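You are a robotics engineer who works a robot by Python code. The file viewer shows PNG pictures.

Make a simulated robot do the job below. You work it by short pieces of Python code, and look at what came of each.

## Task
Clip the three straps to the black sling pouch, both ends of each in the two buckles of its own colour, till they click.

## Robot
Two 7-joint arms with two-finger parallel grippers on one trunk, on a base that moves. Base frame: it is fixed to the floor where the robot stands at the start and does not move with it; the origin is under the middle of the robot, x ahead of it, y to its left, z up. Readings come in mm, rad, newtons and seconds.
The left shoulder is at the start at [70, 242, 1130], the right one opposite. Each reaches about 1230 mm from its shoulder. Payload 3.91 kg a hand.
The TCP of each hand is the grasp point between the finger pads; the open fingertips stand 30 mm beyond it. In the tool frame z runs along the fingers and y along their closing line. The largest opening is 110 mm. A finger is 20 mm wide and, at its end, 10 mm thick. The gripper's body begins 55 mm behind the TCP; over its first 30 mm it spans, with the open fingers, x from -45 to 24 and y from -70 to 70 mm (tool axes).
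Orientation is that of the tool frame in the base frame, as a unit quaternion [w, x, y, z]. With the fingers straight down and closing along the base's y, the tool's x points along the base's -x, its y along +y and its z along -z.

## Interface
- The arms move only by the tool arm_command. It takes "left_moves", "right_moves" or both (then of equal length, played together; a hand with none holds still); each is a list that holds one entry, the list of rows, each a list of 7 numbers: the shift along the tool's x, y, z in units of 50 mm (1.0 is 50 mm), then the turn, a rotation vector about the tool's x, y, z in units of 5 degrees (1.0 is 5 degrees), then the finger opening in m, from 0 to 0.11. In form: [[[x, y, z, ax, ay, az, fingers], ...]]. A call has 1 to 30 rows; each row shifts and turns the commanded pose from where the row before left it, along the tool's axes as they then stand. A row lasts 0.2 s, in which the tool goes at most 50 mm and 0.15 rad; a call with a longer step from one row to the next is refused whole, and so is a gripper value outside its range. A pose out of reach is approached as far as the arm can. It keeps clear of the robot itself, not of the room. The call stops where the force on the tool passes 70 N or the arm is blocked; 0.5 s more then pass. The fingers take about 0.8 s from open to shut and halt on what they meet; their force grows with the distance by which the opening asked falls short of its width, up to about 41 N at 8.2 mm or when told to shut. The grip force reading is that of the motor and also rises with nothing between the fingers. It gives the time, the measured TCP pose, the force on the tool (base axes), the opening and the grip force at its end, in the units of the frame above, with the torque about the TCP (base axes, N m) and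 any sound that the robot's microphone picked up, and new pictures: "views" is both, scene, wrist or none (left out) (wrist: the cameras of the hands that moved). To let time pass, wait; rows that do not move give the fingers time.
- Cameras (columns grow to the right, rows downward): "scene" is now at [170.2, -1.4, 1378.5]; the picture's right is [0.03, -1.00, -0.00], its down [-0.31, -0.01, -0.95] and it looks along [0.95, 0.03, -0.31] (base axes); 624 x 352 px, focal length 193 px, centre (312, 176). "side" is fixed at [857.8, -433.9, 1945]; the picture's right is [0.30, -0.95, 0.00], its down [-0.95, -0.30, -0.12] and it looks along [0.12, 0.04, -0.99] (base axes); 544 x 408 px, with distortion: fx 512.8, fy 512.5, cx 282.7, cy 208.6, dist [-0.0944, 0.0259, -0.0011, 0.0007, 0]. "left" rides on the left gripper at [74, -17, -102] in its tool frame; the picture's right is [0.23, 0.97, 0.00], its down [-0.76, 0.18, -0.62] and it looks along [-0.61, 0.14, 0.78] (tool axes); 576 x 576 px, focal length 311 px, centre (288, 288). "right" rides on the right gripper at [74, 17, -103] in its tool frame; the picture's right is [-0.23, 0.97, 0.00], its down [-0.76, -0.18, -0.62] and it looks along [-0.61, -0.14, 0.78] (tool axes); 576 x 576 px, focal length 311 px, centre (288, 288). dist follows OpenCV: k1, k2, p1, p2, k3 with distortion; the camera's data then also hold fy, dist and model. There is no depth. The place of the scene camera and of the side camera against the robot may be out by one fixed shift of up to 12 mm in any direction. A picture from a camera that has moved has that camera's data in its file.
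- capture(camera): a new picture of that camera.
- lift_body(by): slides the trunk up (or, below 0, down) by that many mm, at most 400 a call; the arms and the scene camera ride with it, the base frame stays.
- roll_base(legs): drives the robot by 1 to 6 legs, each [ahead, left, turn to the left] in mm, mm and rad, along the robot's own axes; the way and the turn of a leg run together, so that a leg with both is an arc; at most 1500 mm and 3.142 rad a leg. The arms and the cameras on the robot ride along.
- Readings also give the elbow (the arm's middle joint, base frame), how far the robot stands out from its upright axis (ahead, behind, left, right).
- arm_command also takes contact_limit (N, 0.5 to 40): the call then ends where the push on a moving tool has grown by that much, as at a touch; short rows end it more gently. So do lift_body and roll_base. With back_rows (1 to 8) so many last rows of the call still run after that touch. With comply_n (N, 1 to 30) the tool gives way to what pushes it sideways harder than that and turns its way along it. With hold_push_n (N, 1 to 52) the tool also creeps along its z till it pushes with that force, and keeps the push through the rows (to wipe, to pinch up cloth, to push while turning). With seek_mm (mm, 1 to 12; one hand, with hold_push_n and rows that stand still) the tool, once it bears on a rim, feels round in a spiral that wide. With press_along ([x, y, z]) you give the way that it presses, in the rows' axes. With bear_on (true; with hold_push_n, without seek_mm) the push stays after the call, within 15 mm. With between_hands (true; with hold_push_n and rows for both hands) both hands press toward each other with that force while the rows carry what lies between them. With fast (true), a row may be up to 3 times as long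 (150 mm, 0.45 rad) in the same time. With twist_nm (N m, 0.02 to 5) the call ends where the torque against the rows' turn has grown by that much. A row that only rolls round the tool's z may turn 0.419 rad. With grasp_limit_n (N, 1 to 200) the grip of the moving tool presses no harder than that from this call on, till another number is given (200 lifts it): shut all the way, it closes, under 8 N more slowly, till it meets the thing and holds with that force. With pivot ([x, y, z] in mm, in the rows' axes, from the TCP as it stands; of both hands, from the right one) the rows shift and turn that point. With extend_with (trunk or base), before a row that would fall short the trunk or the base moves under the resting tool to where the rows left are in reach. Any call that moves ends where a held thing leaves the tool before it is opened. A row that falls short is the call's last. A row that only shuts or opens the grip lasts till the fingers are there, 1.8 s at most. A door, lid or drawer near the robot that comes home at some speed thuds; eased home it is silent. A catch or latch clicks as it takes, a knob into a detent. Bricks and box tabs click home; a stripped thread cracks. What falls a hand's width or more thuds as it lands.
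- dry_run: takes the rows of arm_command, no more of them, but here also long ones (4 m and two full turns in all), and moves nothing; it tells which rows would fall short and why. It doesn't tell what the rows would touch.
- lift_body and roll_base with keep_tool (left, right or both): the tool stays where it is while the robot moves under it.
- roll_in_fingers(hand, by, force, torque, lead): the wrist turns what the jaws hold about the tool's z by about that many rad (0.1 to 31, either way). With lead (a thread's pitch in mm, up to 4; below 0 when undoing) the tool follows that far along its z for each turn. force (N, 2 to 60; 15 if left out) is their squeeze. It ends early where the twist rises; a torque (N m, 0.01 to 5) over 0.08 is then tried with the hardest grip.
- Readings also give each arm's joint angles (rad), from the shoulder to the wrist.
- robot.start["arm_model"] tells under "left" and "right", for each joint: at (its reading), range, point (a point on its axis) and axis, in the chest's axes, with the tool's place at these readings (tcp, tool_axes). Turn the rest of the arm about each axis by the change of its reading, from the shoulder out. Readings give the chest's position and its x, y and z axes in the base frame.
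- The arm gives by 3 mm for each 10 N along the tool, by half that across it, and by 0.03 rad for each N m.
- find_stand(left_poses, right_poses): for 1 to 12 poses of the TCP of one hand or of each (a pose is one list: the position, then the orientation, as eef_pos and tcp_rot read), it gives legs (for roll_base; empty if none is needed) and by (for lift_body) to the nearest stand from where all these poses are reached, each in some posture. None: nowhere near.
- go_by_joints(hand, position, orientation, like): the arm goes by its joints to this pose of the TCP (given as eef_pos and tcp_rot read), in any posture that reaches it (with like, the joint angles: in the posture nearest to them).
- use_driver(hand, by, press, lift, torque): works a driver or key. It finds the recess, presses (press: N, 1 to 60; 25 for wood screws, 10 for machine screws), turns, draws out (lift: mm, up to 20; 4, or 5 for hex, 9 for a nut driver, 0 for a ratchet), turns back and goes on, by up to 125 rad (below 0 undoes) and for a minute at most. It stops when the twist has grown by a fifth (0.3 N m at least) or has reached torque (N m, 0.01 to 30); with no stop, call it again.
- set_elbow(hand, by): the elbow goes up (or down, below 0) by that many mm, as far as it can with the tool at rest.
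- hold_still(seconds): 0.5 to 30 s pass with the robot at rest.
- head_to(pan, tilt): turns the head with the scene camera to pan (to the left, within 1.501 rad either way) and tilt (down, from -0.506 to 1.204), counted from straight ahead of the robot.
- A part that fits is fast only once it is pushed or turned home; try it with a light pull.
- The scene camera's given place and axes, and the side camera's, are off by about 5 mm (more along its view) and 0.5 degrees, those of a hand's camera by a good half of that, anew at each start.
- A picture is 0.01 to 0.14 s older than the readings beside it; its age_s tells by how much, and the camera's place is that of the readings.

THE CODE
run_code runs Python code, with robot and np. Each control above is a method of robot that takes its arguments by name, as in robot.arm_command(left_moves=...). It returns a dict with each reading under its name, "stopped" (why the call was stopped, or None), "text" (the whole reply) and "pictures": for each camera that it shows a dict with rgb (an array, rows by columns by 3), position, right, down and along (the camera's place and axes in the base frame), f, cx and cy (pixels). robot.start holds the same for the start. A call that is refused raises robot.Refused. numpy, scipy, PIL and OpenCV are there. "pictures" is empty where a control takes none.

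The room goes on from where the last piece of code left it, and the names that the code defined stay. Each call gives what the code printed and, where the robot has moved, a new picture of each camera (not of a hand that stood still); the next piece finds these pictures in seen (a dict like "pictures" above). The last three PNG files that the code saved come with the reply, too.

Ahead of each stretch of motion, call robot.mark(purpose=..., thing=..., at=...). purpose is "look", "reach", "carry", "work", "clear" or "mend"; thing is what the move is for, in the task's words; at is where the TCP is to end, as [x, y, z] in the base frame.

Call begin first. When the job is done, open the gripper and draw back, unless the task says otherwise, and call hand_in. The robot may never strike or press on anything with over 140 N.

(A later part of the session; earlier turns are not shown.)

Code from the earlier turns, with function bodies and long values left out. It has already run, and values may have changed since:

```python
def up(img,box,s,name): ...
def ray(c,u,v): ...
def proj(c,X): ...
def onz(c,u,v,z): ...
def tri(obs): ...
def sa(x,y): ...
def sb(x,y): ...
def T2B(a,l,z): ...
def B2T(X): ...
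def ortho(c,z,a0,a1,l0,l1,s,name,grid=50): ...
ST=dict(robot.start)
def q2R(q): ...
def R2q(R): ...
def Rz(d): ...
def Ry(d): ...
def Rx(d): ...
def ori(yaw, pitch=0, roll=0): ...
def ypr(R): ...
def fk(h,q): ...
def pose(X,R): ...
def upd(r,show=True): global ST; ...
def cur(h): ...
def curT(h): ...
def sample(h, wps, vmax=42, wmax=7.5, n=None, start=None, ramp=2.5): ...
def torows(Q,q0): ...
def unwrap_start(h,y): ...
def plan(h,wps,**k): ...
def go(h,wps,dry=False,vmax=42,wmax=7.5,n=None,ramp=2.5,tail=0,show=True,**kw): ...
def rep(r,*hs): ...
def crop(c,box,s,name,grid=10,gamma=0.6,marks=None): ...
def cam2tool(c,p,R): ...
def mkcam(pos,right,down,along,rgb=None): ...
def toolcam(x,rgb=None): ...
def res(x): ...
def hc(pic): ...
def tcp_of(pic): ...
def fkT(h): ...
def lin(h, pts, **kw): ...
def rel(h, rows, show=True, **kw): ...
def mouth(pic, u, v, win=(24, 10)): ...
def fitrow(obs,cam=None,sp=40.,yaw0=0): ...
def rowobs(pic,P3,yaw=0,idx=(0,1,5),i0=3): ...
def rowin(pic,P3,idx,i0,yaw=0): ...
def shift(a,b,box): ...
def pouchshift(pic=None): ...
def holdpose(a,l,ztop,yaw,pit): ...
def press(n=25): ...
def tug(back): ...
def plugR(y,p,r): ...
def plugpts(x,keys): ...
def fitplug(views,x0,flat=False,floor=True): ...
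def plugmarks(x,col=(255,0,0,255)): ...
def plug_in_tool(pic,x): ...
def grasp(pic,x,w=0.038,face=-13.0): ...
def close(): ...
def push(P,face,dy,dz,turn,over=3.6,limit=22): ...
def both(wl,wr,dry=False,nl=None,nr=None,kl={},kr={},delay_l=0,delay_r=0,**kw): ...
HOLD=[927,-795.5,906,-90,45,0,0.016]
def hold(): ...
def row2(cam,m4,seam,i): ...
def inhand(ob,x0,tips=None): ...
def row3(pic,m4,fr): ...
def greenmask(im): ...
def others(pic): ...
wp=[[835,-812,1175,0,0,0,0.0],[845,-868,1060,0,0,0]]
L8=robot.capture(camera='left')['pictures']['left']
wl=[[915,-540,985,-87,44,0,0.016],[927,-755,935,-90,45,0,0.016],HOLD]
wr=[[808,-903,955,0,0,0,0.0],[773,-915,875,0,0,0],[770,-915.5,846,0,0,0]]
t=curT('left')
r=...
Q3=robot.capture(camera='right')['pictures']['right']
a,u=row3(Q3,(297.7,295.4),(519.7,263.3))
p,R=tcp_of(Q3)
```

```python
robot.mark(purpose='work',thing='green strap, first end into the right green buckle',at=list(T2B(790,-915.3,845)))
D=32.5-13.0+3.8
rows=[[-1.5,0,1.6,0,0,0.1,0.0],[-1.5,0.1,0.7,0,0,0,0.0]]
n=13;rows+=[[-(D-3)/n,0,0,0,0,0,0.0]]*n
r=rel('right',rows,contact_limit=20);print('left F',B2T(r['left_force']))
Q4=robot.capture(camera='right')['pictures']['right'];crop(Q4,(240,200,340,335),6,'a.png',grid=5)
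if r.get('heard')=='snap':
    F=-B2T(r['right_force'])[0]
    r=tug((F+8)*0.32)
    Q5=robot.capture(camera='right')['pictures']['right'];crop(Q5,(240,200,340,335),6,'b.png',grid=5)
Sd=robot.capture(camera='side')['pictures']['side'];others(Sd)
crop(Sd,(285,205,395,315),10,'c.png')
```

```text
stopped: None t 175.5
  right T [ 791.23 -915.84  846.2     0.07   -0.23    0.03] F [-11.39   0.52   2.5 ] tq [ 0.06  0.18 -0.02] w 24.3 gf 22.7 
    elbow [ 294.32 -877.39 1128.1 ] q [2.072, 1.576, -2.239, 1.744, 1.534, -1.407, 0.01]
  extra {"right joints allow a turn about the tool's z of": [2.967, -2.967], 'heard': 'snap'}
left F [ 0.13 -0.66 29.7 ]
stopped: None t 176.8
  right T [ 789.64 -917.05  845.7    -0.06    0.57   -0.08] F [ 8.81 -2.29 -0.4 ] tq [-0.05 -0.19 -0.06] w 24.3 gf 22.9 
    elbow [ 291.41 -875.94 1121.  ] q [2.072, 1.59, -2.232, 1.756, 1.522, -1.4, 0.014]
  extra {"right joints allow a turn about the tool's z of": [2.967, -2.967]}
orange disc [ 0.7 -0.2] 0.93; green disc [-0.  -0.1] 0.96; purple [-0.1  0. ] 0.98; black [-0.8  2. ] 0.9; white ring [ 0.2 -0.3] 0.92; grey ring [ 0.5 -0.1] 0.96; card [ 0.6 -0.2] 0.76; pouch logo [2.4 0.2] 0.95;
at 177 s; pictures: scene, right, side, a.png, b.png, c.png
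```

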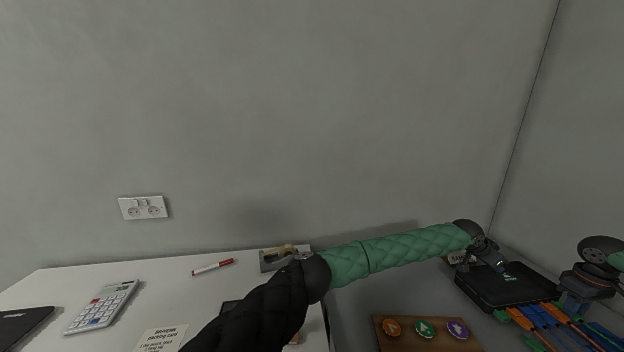

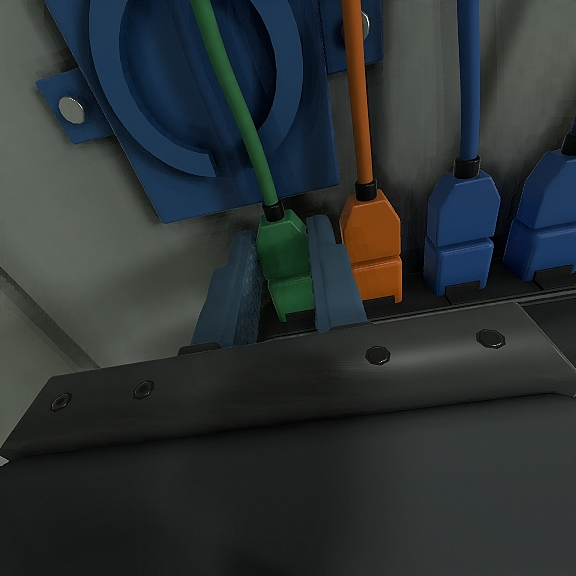

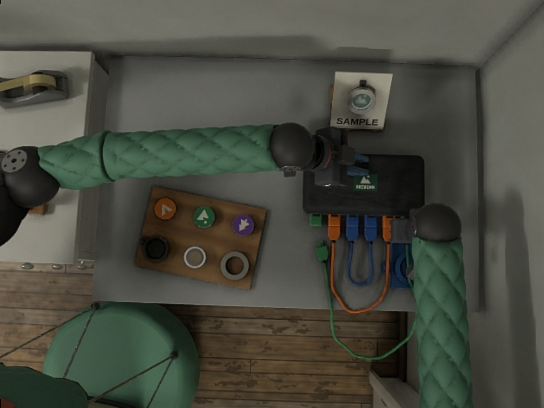

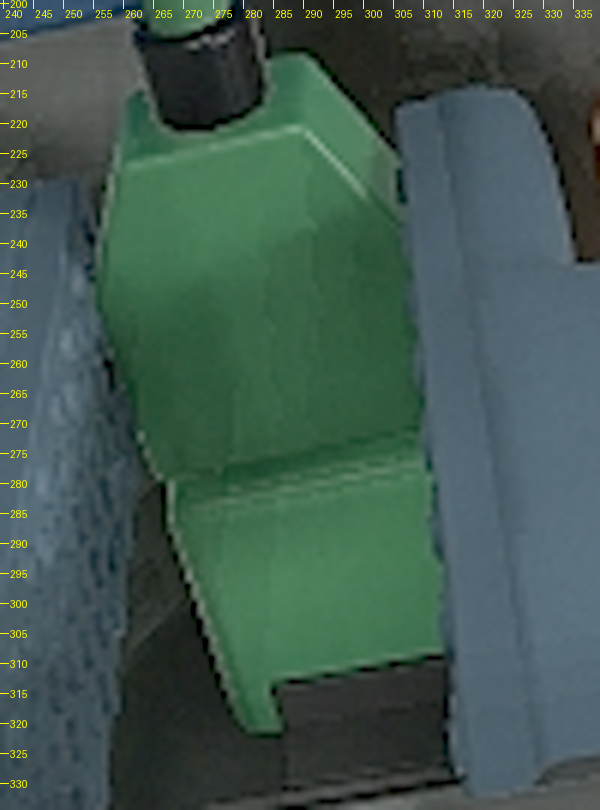

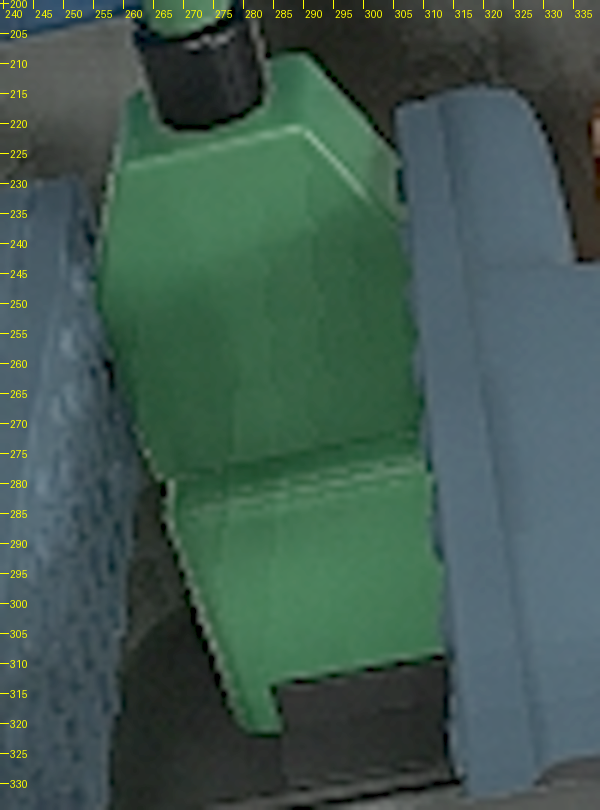

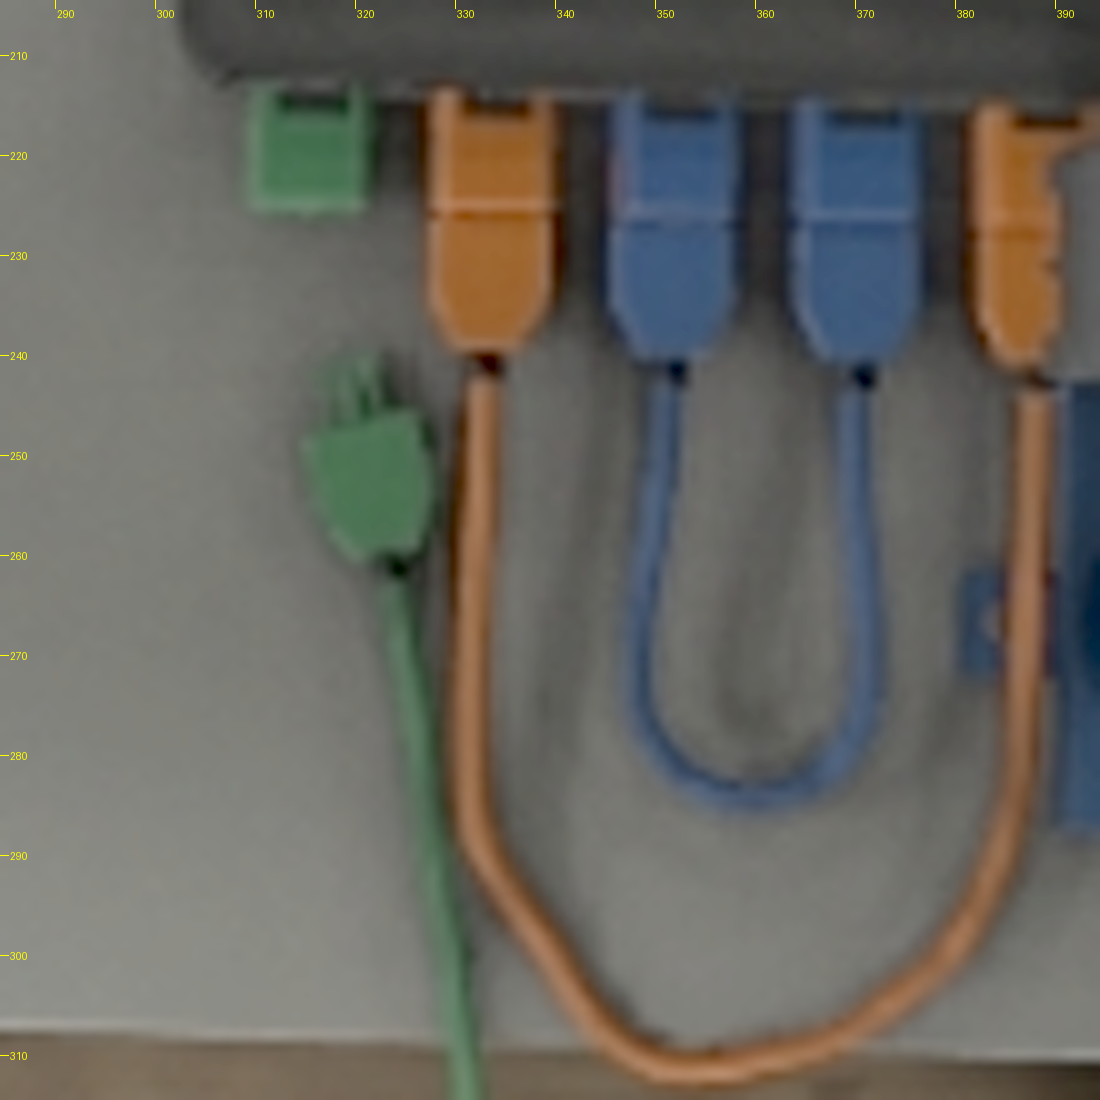

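```python
off=B2T(onz(Sd,333.5,225.7,826))-np.array([802.5,-755.5,826]);print('side offset',off)
fa=B2T(onz(Sd,320.6,246.6,812))-off;re=B2T(onz(Sd,323.3,260,812))-off;print(fa,re,np.degrees(np.arctan2(*(fa-re)[[1,0]])))
yw=12.;tcp=fa[:2]-13.5*np.array([np.cos(np.radians(yw)),np.sin(np.radians(yw))])
robot.mark(purpose='reach',thing='green strap, second end',at=list(T2B(tcp[0],tcp[1],830)))
r=rel('right',[[-2,0,0,0,0,0,0.030],[0,0,0,0,0,0,0.030]],show=False)
r=go('right',[[788,-916,870,0,0,0,0.030],[768,-825,888,6,0,0,0.031],[tcp[0]+1,tcp[1]-2,876,yw,0,0,0.031],[tcp[0],tcp[1]+6,860,yw,0,0,0.031]],vmax=28,ramp=2.5,tail=1)
rep(r,'left')
Q6=robot.capture(camera='right')['pictures']['right']
crop(Q6,(190,140,350,300),7,'a.png')
```

```text
side offset [ 6.25 -4.02  0.  ]
[ 756.62 -729.18  812.  ] [ 727.26 -735.75  812.  ] 12.621089703265369
stopped: None t 181.1
  right T [ 743.61 -727.14  860.1    11.86   -0.25   -0.06] F [ 0.73  0.   -0.2 ] tq [-0.03 -0.   -0.02] w 30.2 gf 0.1 
    elbow [ 267.86 -873.95 1116.8 ] q [1.963, 1.63, -2.115, 2.169, 1.457, -1.463, 0.183]
  extra {"right joints allow a turn about the tool's z of": [2.793, -3.142]}
stopped: None t 181.1
  left T [ 926.25 -792.75  897.7   -90.21   46.76   -0.01] F [ 0.21 -0.37 32.  ] tq [-0.5   0.01  0.  ] w 16.6 gf 0.1 
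    elbow [ 860.62 -154.98  999.1 ] q [1.276, -0.351, -1.384, 1.049, 1.236, -0.855, -0.075]
  extra {"right joints allow a turn about the tool's z of": [2.793, -3.142]}
at 181 s; pictures: scene, right, side, a.png
```

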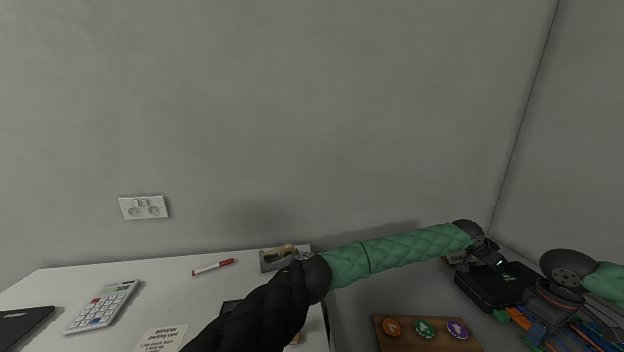

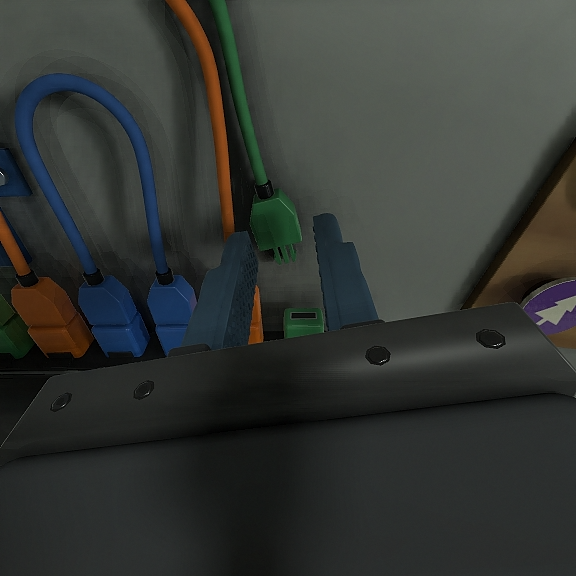

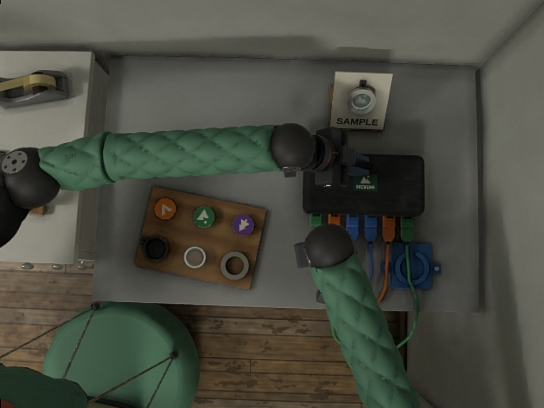

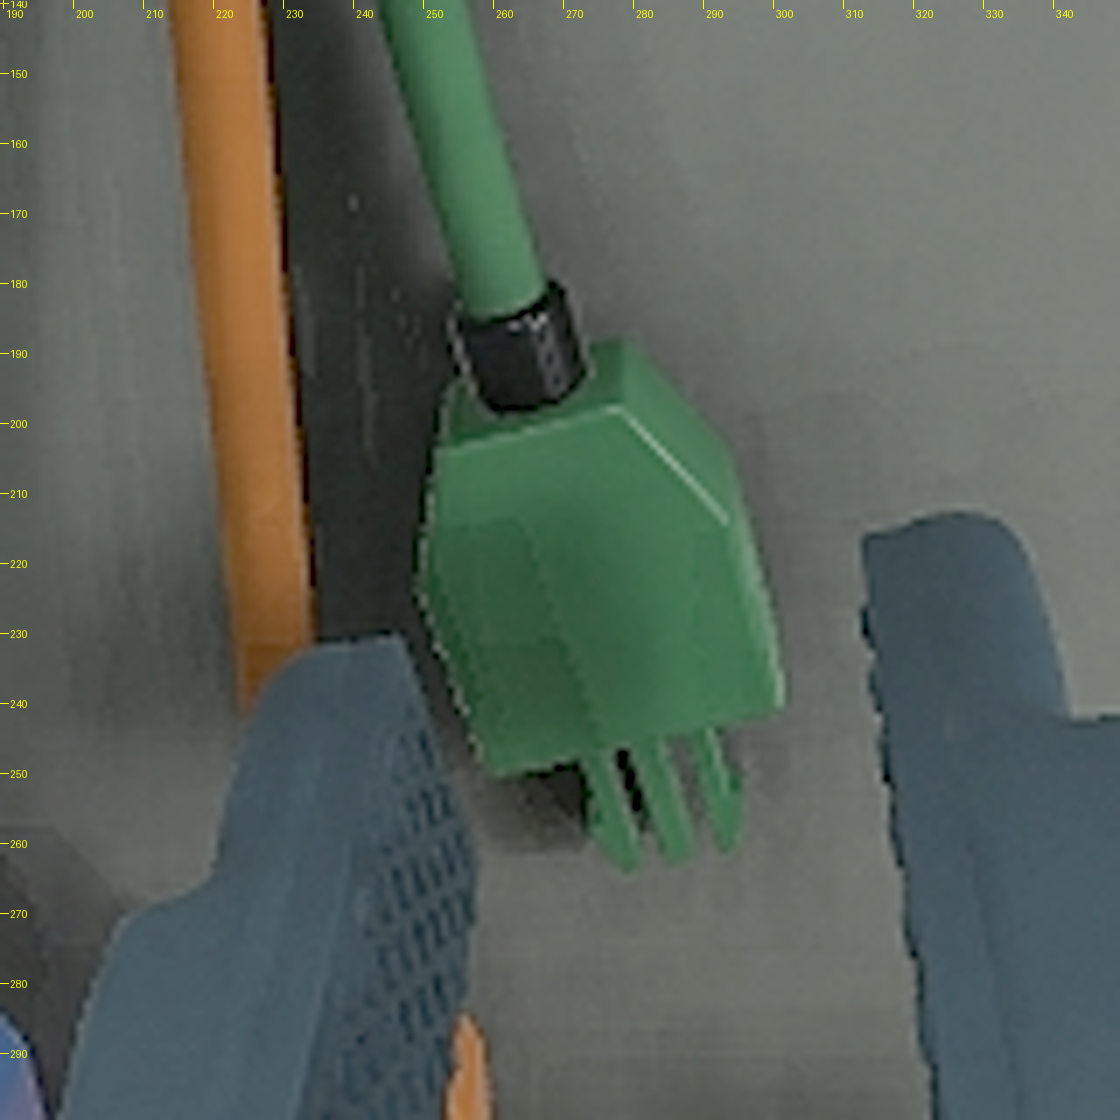

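```python
q6=hc(Q6)
ob=dict(FR=(259.7,250.7),FL=(301.7,240.7),SR=(249.3,224.5),SL=(294,214.5),RR=(252.5,204),RL=(278,197.7),RLb=(279,188.3),SLb=(293,203.7))
x=fitplug([(q6,ob)],[757,-729,806,12,0,0])
xg3=fitplug([(q6,ob)],x,flat=True)
f,d,n=plug_in_tool(Q6,xg3);print(f,d,n)
p,R=tcp_of(Q6);print(B2T(p),ypr(R))
print('plug right side',(plugpts(xg3,['FR','SR'])-p)@R)
for z in (816,819):
    print(z,[R.T@(onz(q6,u,v,z)-p) for u,v in [(225.5,200),(228.5,230)]])
m,A=mouth(Q6,303.5,315.5);print(m,A,B2T(onz(q6,*m,820.4)))
```

```text
plug face [ 757.41 -728.47  807.37   13.88   -1.82    0.48] sd [0.46 0.21 0.84 0.5  0.99 1.  ] rms px 0.45758250703898745
plug face [ 758.35 -728.52  806.05   14.04   -0.14    0.04] sd [0.18 0.16 0.29 0.4  0.29 0.29] rms px 0.5094523777025309
[-14.    -5.53  55.85] [-1.    0.03 -0.  ] [ 0. -0. -1.]
[ 743.63 -725.85  861.93] [12.13 -0.17 -0.18]
plug right side [[-14.4  -17.59  49.8 ]
 [  3.09 -18.33  49.81]]
816 [array([ 20.22, -25.23,  46.07]), array([  4.05, -29.49,  46.04])]
819 [array([ 21.3 , -24.33,  43.07]), array([  5.46, -28.5 ,  43.04])]
[303.03 315.03] 119.83333333333333 [ 804.44 -715.28  820.4 ]
at 181 s; pictures: none, as the robot has not moved
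```

```python
w=0.031
rows=[[0.5,1.2,4,0,0,-1.9,w],[0,0,5,0,0,0,w],[0,0,5,0,0,0,w],[0,-1,3,0,0,0,w],[0,-3,0.3,0,0,0,w],[0,-2.6,0.3,0,0,0,w],[0,0,3,0,0,0,w],[0,0,3,0,0,0,w],[0,0,3,0,0,0,w]]+[[0,0,1.5,0,0,0,w]]*8
r=rel('right',rows,contact_limit=3.5)
Q7=robot.capture(camera='right')['pictures']['right']
crop(Q7,(190,170,350,330),6,'a.png')
if r['stopped'] and curT('right')[2]<832:
    r=rel('right',[[0,0,-0.8,0,0,0,0.027],[0,0,0,0,0,0,0.0],[0,0,0,0,0,0,0.0]],grasp_limit_n=25)
    Q8=robot.capture(camera='right')['pictures']['right']
    crop(Q8,(240,190,340,325),8,'b.png',grid=5)
```

```text
stopped: stopped in row 8 (right hand): the force on the tool changed by as much as was asked; the commanded pose now lies on the row's line, as far along as the tool got t 183.1
  right T [ 745.71 -732.93  842.3    14.     -0.33    0.09] F [-0.84  1.07  2.  ] tq [ 0.01  0.04 -0.04] w 30.1 gf 0.1 
    elbow [ 271.05 -873.71 1118.3 ] q [1.93, 1.623, -2.121, 2.152, 1.443, -1.426, 0.141]
  extra {"right joints allow a turn about the tool's z of": [2.793, -3.142], 'stopped in row 8 (right hand)': "the force on the tool changed by as much as was asked; the commanded pose now lies on the row's line, as far along as the tool got"}
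at 183 s; pictures: scene, right, side, a.png
```

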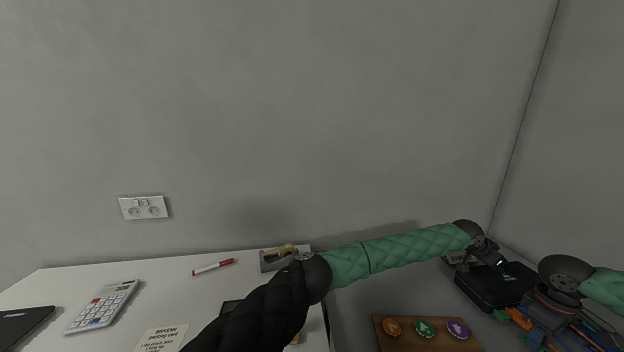

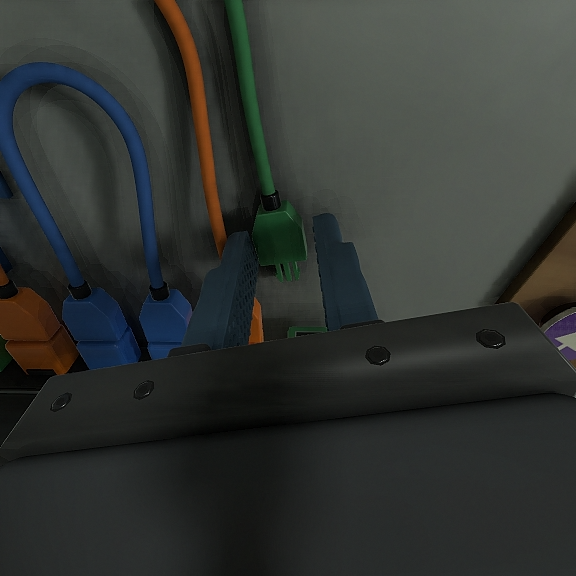

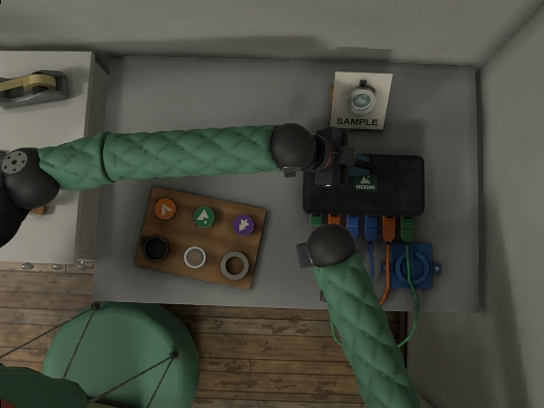

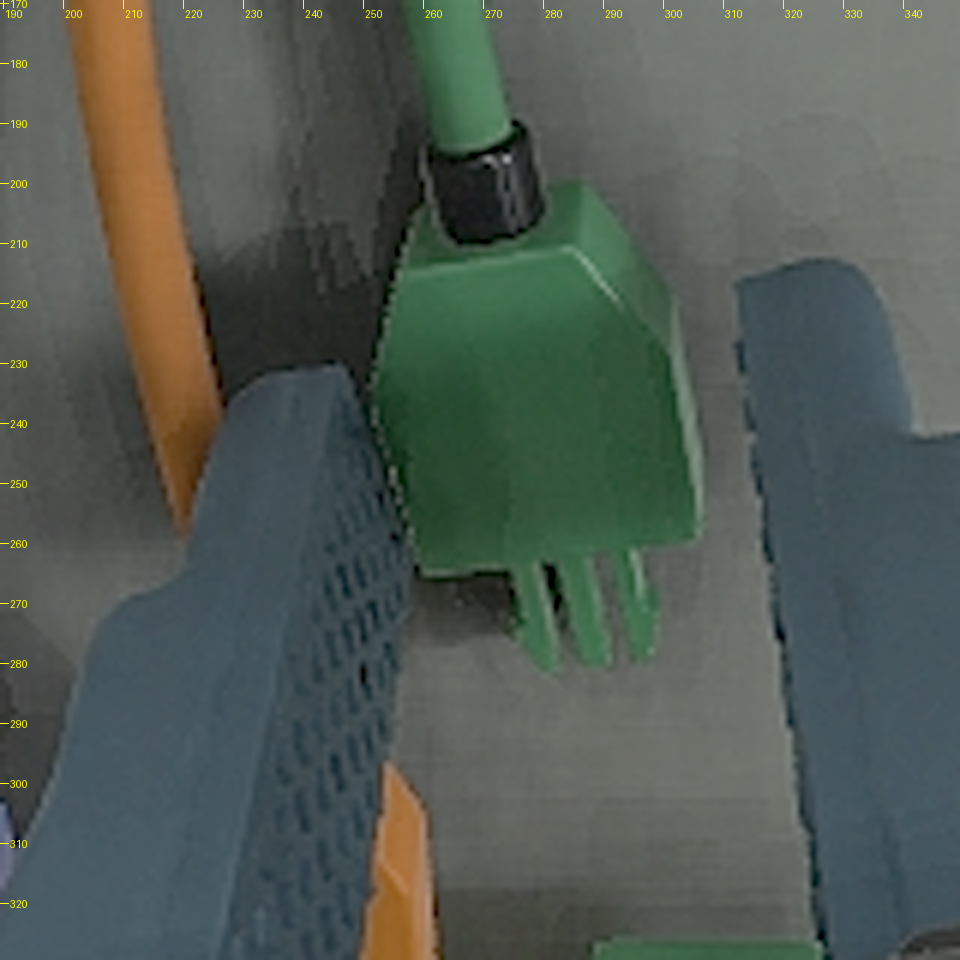

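```python
q7=hc(Q7)
ob=dict(FR=(259.5,265.7),FL=(306.3,259.3),SR=(251.5,235),SL=(301,227.5),RR=(257.5,215),RL=(285.3,210.8),RLb=(287,199.7),SLb=(301.3,217))
x=fitplug([(q7,ob)],xg3)
print(plug_in_tool(Q7,x));p,R=tcp_of(Q7);print(B2T(p),ypr(R));print((plugpts(x,['FR','SR','FL','SL'])-p)@R)
xg3=fitplug([(q7,ob)],x,flat=True)
print(plug_in_tool(Q7,xg3));print((plugpts(xg3,['FR','SR','FL','SL'])-p)@R)
```

```text
plug face [ 757.43 -730.35  806.89   11.37    0.77    2.3 ] sd [0.42 0.19 0.72 0.45 0.89 0.89] rms px 0.3850071263224975
(array([-12.3 ,  -3.13,  36.02]), array([-1.  , -0.05, -0.02]), array([ 0.02, -0.04, -1.  ]))
[ 744.85 -730.31  842.95] [14.1  -0.18  0.04]
[[-11.63 -15.39  30.4 ]
 [  5.86 -14.71  30.7 ]
 [-12.75   8.66  29.45]
 [  4.72   9.64  29.73]]
plug face [ 757.79 -730.67  806.05   10.71    0.08    0.24] sd [0.18 0.14 0.28 0.37 0.28 0.28] rms px 0.4920218514830499
(array([-12.58,  -3.52,  36.86]), array([-1.  , -0.06, -0.  ]), array([ 0., -0., -1.]))
[[-11.84 -15.57  30.81]
 [  5.64 -14.69  30.88]
 [-13.26   8.48  30.72]
 [  4.2    9.67  30.79]]
at 183 s; pictures: none, as the robot has not moved
```

```python
w=0.031
rows=[[0,0,-2,0,0,0,w],[0.8,-1.5,0,0,0,1.5,w],[0.6,-1.3,0,0,0,1.5,w],[0,0,2,0,0,0,w],[0,0,3,0,0,0,w],[0,0,3,0,0,0,w],[0,0,3,0,0,0,w]]+[[0,0,1.5,0,0,0,w]]*8
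r=rel('right',rows,contact_limit=4)
Q7=robot.capture(camera='right')['pictures']['right']
crop(Q7,(190,170,350,330),6,'a.png')
if r['stopped'] and curT('right')[2]<832:
    r=rel('right',[[0,0,-0.8,0,0,0,0.027],[0,0,0,0,0,0,0.0],[0,0,0,0,0,0,0.0]],grasp_limit_n=25)
    Q8=robot.capture(camera='right')['pictures']['right']
    crop(Q8,(240,190,340,325),8,'b.png',grid=5)
```

```text
stopped: stopped in row 7 (right hand): the force on the tool changed by as much as was asked; the commanded pose now lies on the row's line, as far along as the tool got t 184.9
  right T [ 746.23 -735.89  843.1    11.13   -0.22    0.05] F [1.13 2.17 2.6 ] tq [ 0.02 -0.05  0.02] w 30.1 gf 0.1 
    elbow [ 269.75 -875.73 1118.4 ] q [1.92, 1.628, -2.108, 2.149, 1.447, -1.424, 0.18]
  extra {"right joints allow a turn about the tool's z of": [2.793, -3.142], 'stopped in row 7 (right hand)': "the force on the tool changed by as much as was asked; the commanded pose now lies on the row's line, as far along as the tool got"}
at 185 s; pictures: scene, right, side, a.png
```

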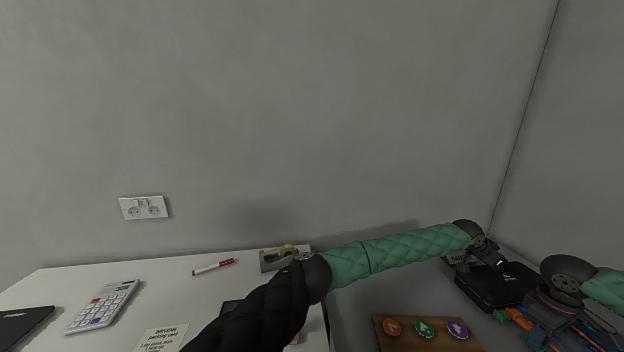

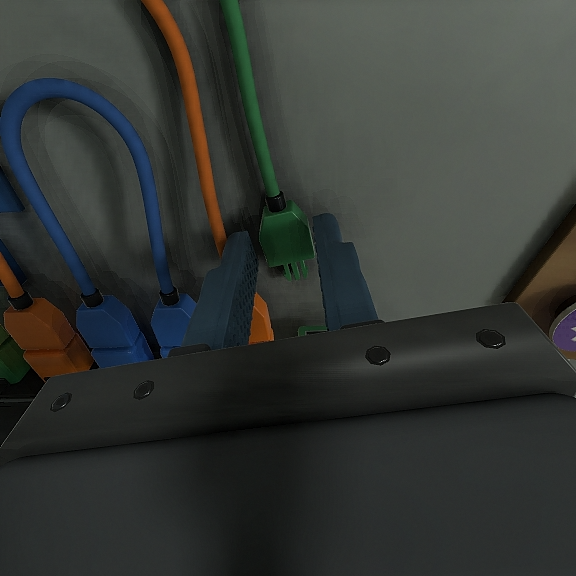

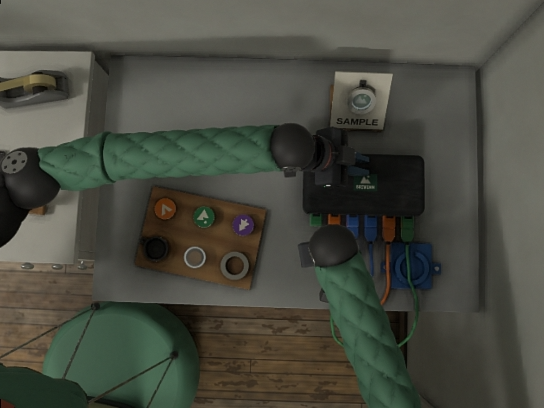

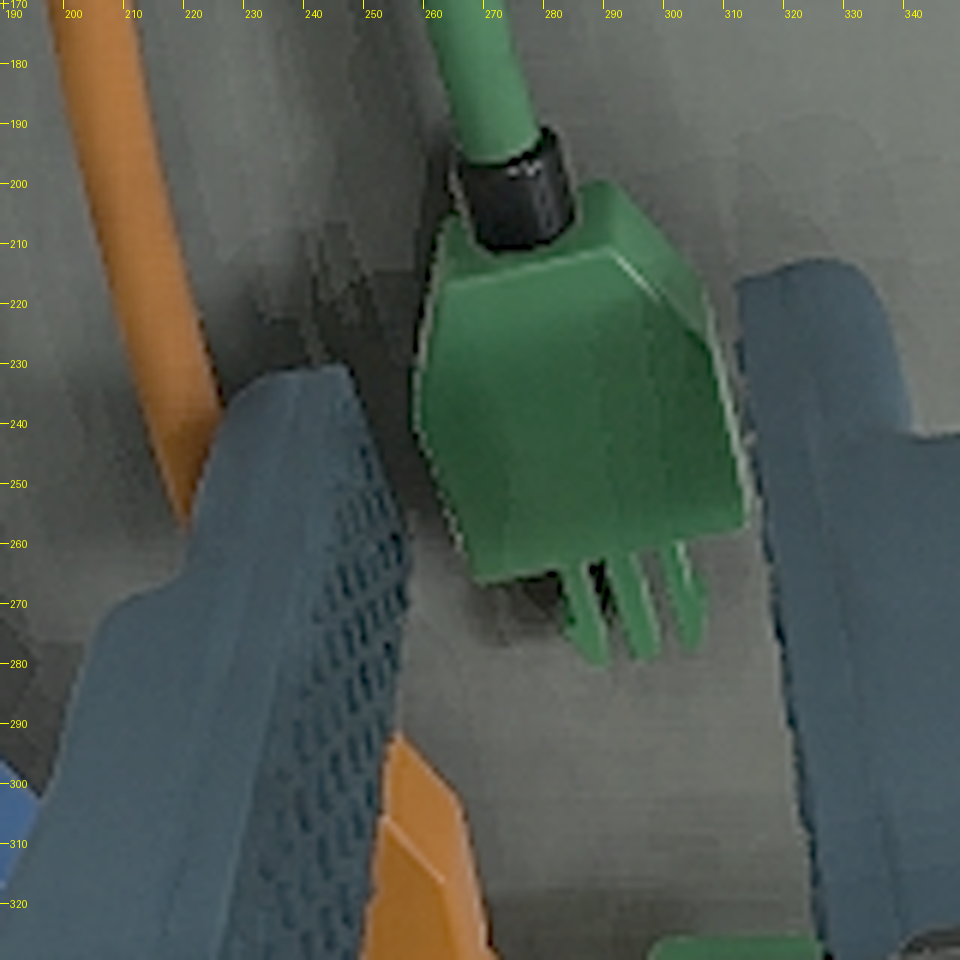

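```python
w=0.031
rows=[[0,1.3,2,0,0,0,w],[0,1.3,2,0,0,0,w],[0,2.2,1.5,0,0,0,w],[0,2.2,1.5,0,0,0,w],[0,1,1.5,0,0,0,w]]+[[0,0,1.5,0,0,0,w]]*8
r=rel('right',rows,contact_limit=7)
Q7=robot.capture(camera='right')['pictures']['right']
crop(Q7,(190,170,350,330),6,'a.png')
```

```text
stopped: stopped in row 11 (right hand): the force on the tool changed by as much as was asked; the commanded pose now lies on the row's line, as far along as the tool got t 187.7
  right T [ 743.09 -727.51  830.9    11.13   -0.22    0.05] F [0.4  1.03 1.4 ] tq [-0.   -0.04  0.02] w 30.4 gf 0.0 
    elbow [ 273.51 -875.66 1118.9 ] q [1.894, 1.621, -2.114, 2.159, 1.429, -1.398, 0.199]
  extra {"right joints allow a turn about the tool's z of": [2.793, -3.142], 'stopped in row 11 (right hand)': "the force on the tool changed by as much as was asked; the commanded pose now lies on the row's line, as far along as the tool got"}
at 188 s; pictures: scene, right, side, a.png
```

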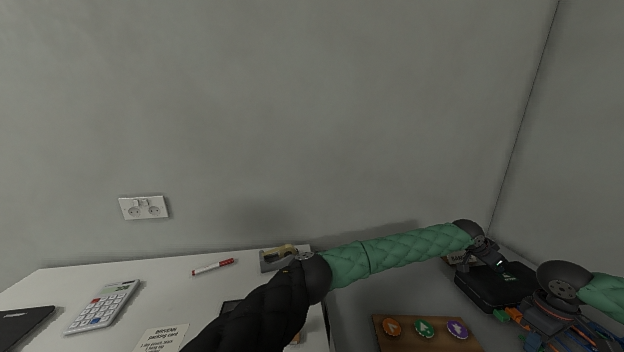

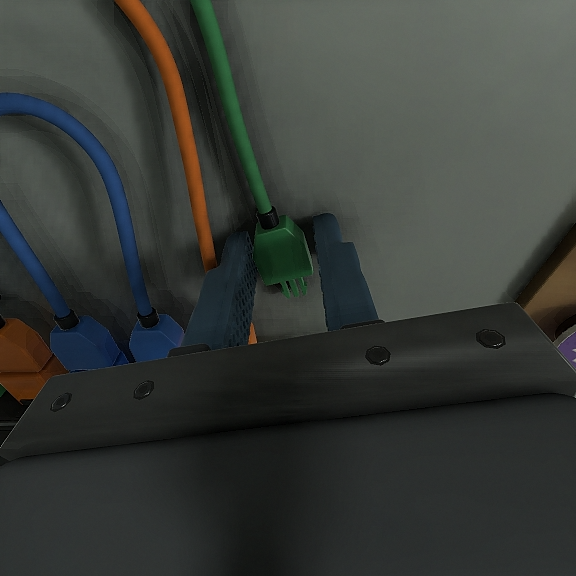

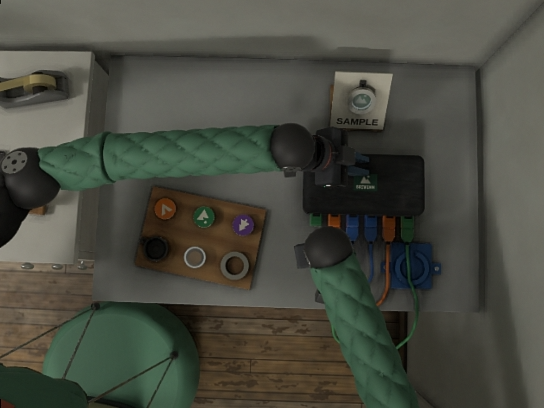

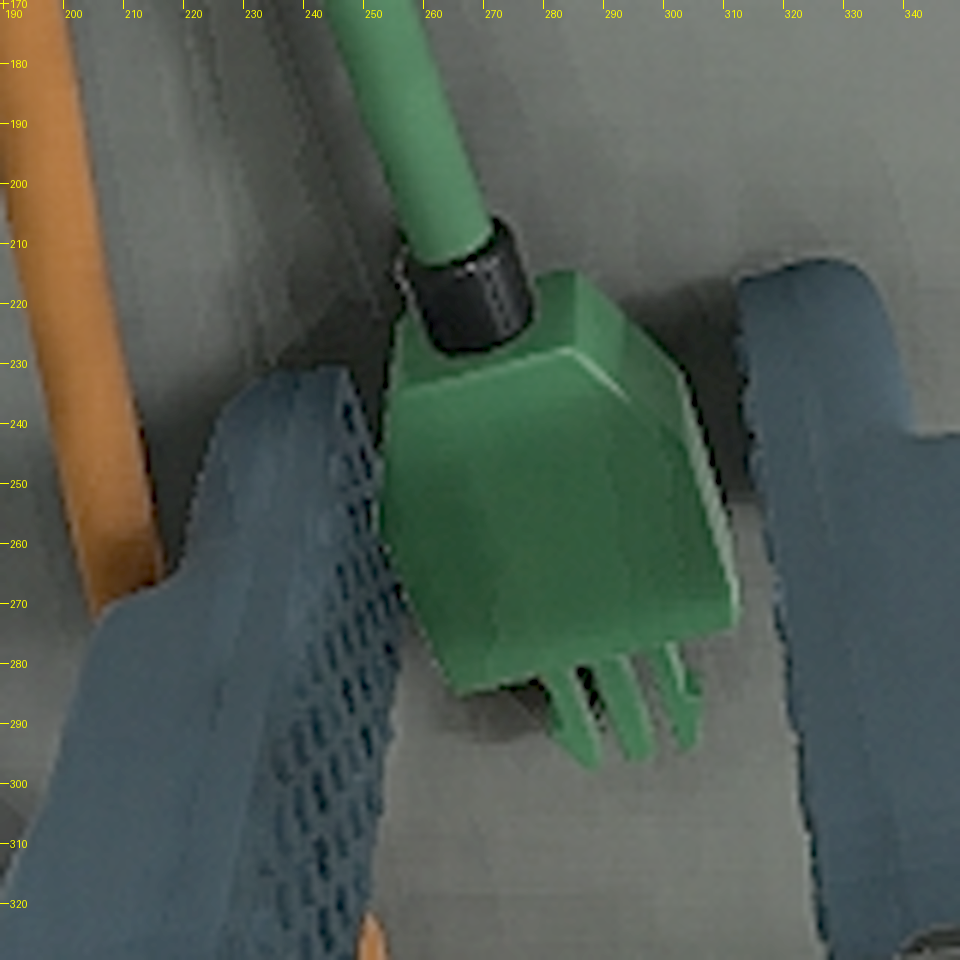

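```python
q7=hc(Q7)
ob=dict(FR=(265.5,285.7),FL=(312.7,273.7),SR=(252.5,257.5),SL=(303,243),RR=(255,235.5),RL=(285,227.7),RLb=(285.3,214.7),SLb=(303,231))
x=fitplug([(q7,ob)],xg3)
f,d,n=plug_in_tool(Q7,x);print(f,d,n)
xg3=fitplug([(q7,ob)],x,flat=True)
f,d,n=plug_in_tool(Q7,xg3);az=np.degrees(np.arctan2(-d[1],-d[0]));t=f-d*13.5;print(f,d,az,t)
assert abs(az)<9 and abs(t[0])<5 and abs(t[1])<4
r=rel('right',[[t[0]*.5,t[1]*.3,-0.6,0,0,az*.5,0.031],[t[0]*.5,t[1]*.3,0,0,0,az*.5,0.031],[0,0,0,0,0,0,0.0],[0,0,0,0,0,0,0.0]],grasp_limit_n=25)
Q8=robot.capture(camera='right')['pictures']['right']
crop(Q8,(240,190,340,325),8,'a.png',grid=5)
```

```text
plug face [ 757.44 -723.76  806.35   15.66   -0.1     0.73] sd [0.44 0.18 0.65 0.44 0.83 0.81] rms px 0.361152243145193
[-15.11  -0.8   24.  ] [-1.    0.08 -0.  ] [-0.   -0.01 -1.  ]
plug face [ 757.7  -723.85  805.98   15.49   -0.01    0.09] sd [0.2  0.14 0.28 0.36 0.28 0.28] rms px 0.36216703668735284
[-15.35  -0.94  24.37] [-1.    0.07 -0.  ] -4.186763164821399 [-1.89 -1.93 24.4 ]
stopped: None t 189.3
  right T [ 745.18 -728.21  829.4    15.27   -0.19    0.17] F [-0.16 -0.58  0.5 ] tq [ 0.01 -0.02 -0.02] w 24.3 gf 22.3 
    elbow [ 274.   -879.43 1117.9 ] q [1.887, 1.614, -2.108, 2.154, 1.433, -1.396, 0.129]
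  extra {"right joints allow a turn about the tool's z of": [2.793, -2.967]}
at 189 s; pictures: scene, right, side, a.png
```

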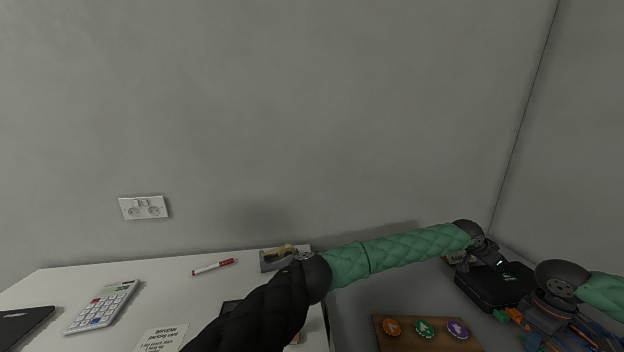

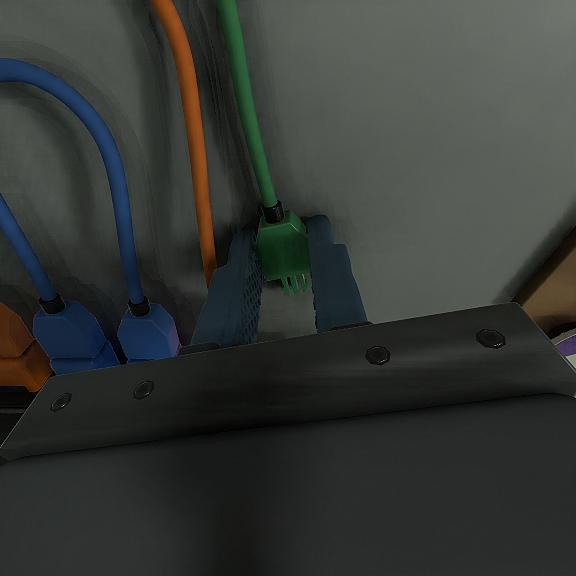

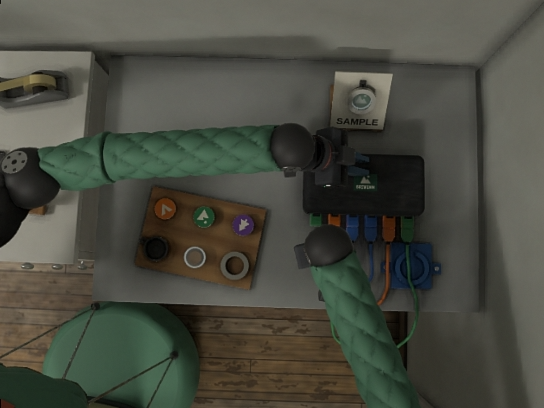

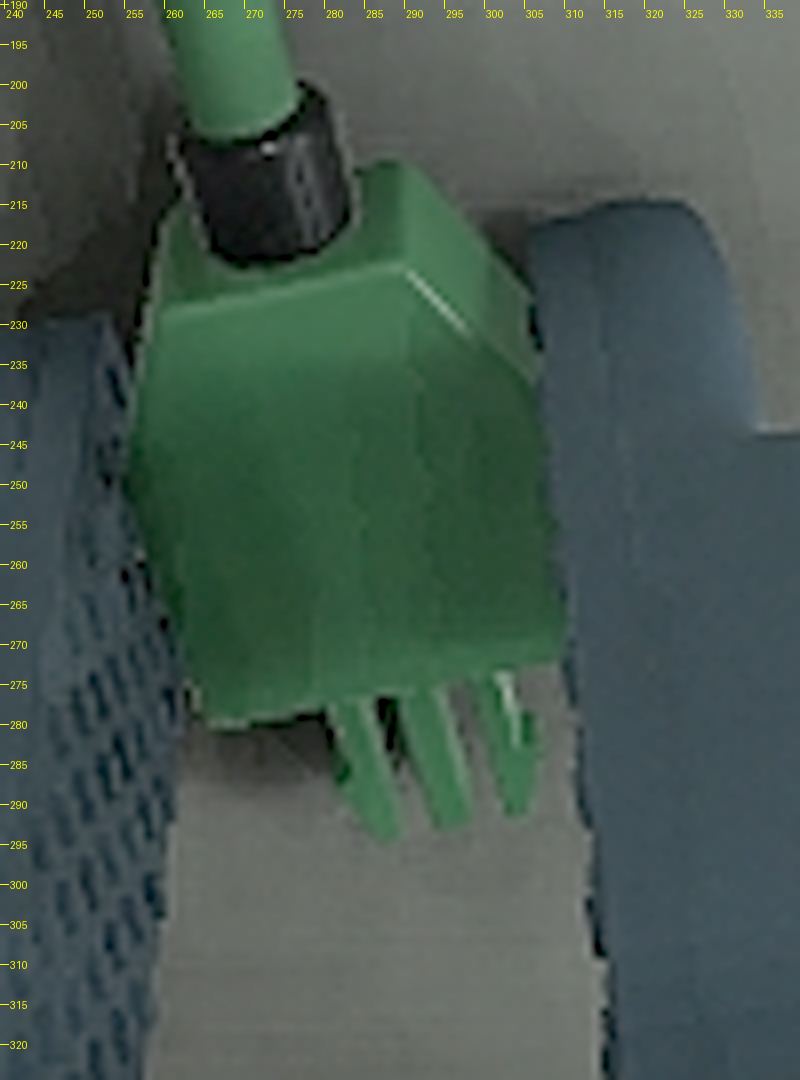

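```python
robot.mark(purpose='carry',thing='green strap, second end',at=list(T2B(768,-715.3,844.5)))
r=go('right',[[749,-719,838,9,0,0,0.0],[768,-715.3,844.5,0,0,0]],vmax=9,wmax=4,ramp=2,tail=1)
Q9=robot.capture(camera='right')['pictures']['right']
crop(Q9,(240,200,340,335),8,'a.png',grid=5)
crop(Q9,(0,240,230,380),6,'b.png',grid=10)
```

```text
stopped: None t 191.0
  right T [ 767.96 -714.91  846.      0.07   -0.26   -0.2 ] F [ 0.11 -1.07  0.4 ] tq [ 0.01 -0.01  0.  ] w 24.3 gf 22.4 
    elbow [ 300.58 -879.89 1128.6 ] q [1.88, 1.564, -2.075, 2.145, 1.457, -1.408, 0.431]
  extra {"right joints allow a turn about the tool's z of": [2.443, -3.316]}
at 191 s; pictures: scene, right, side, a.png, b.png
```

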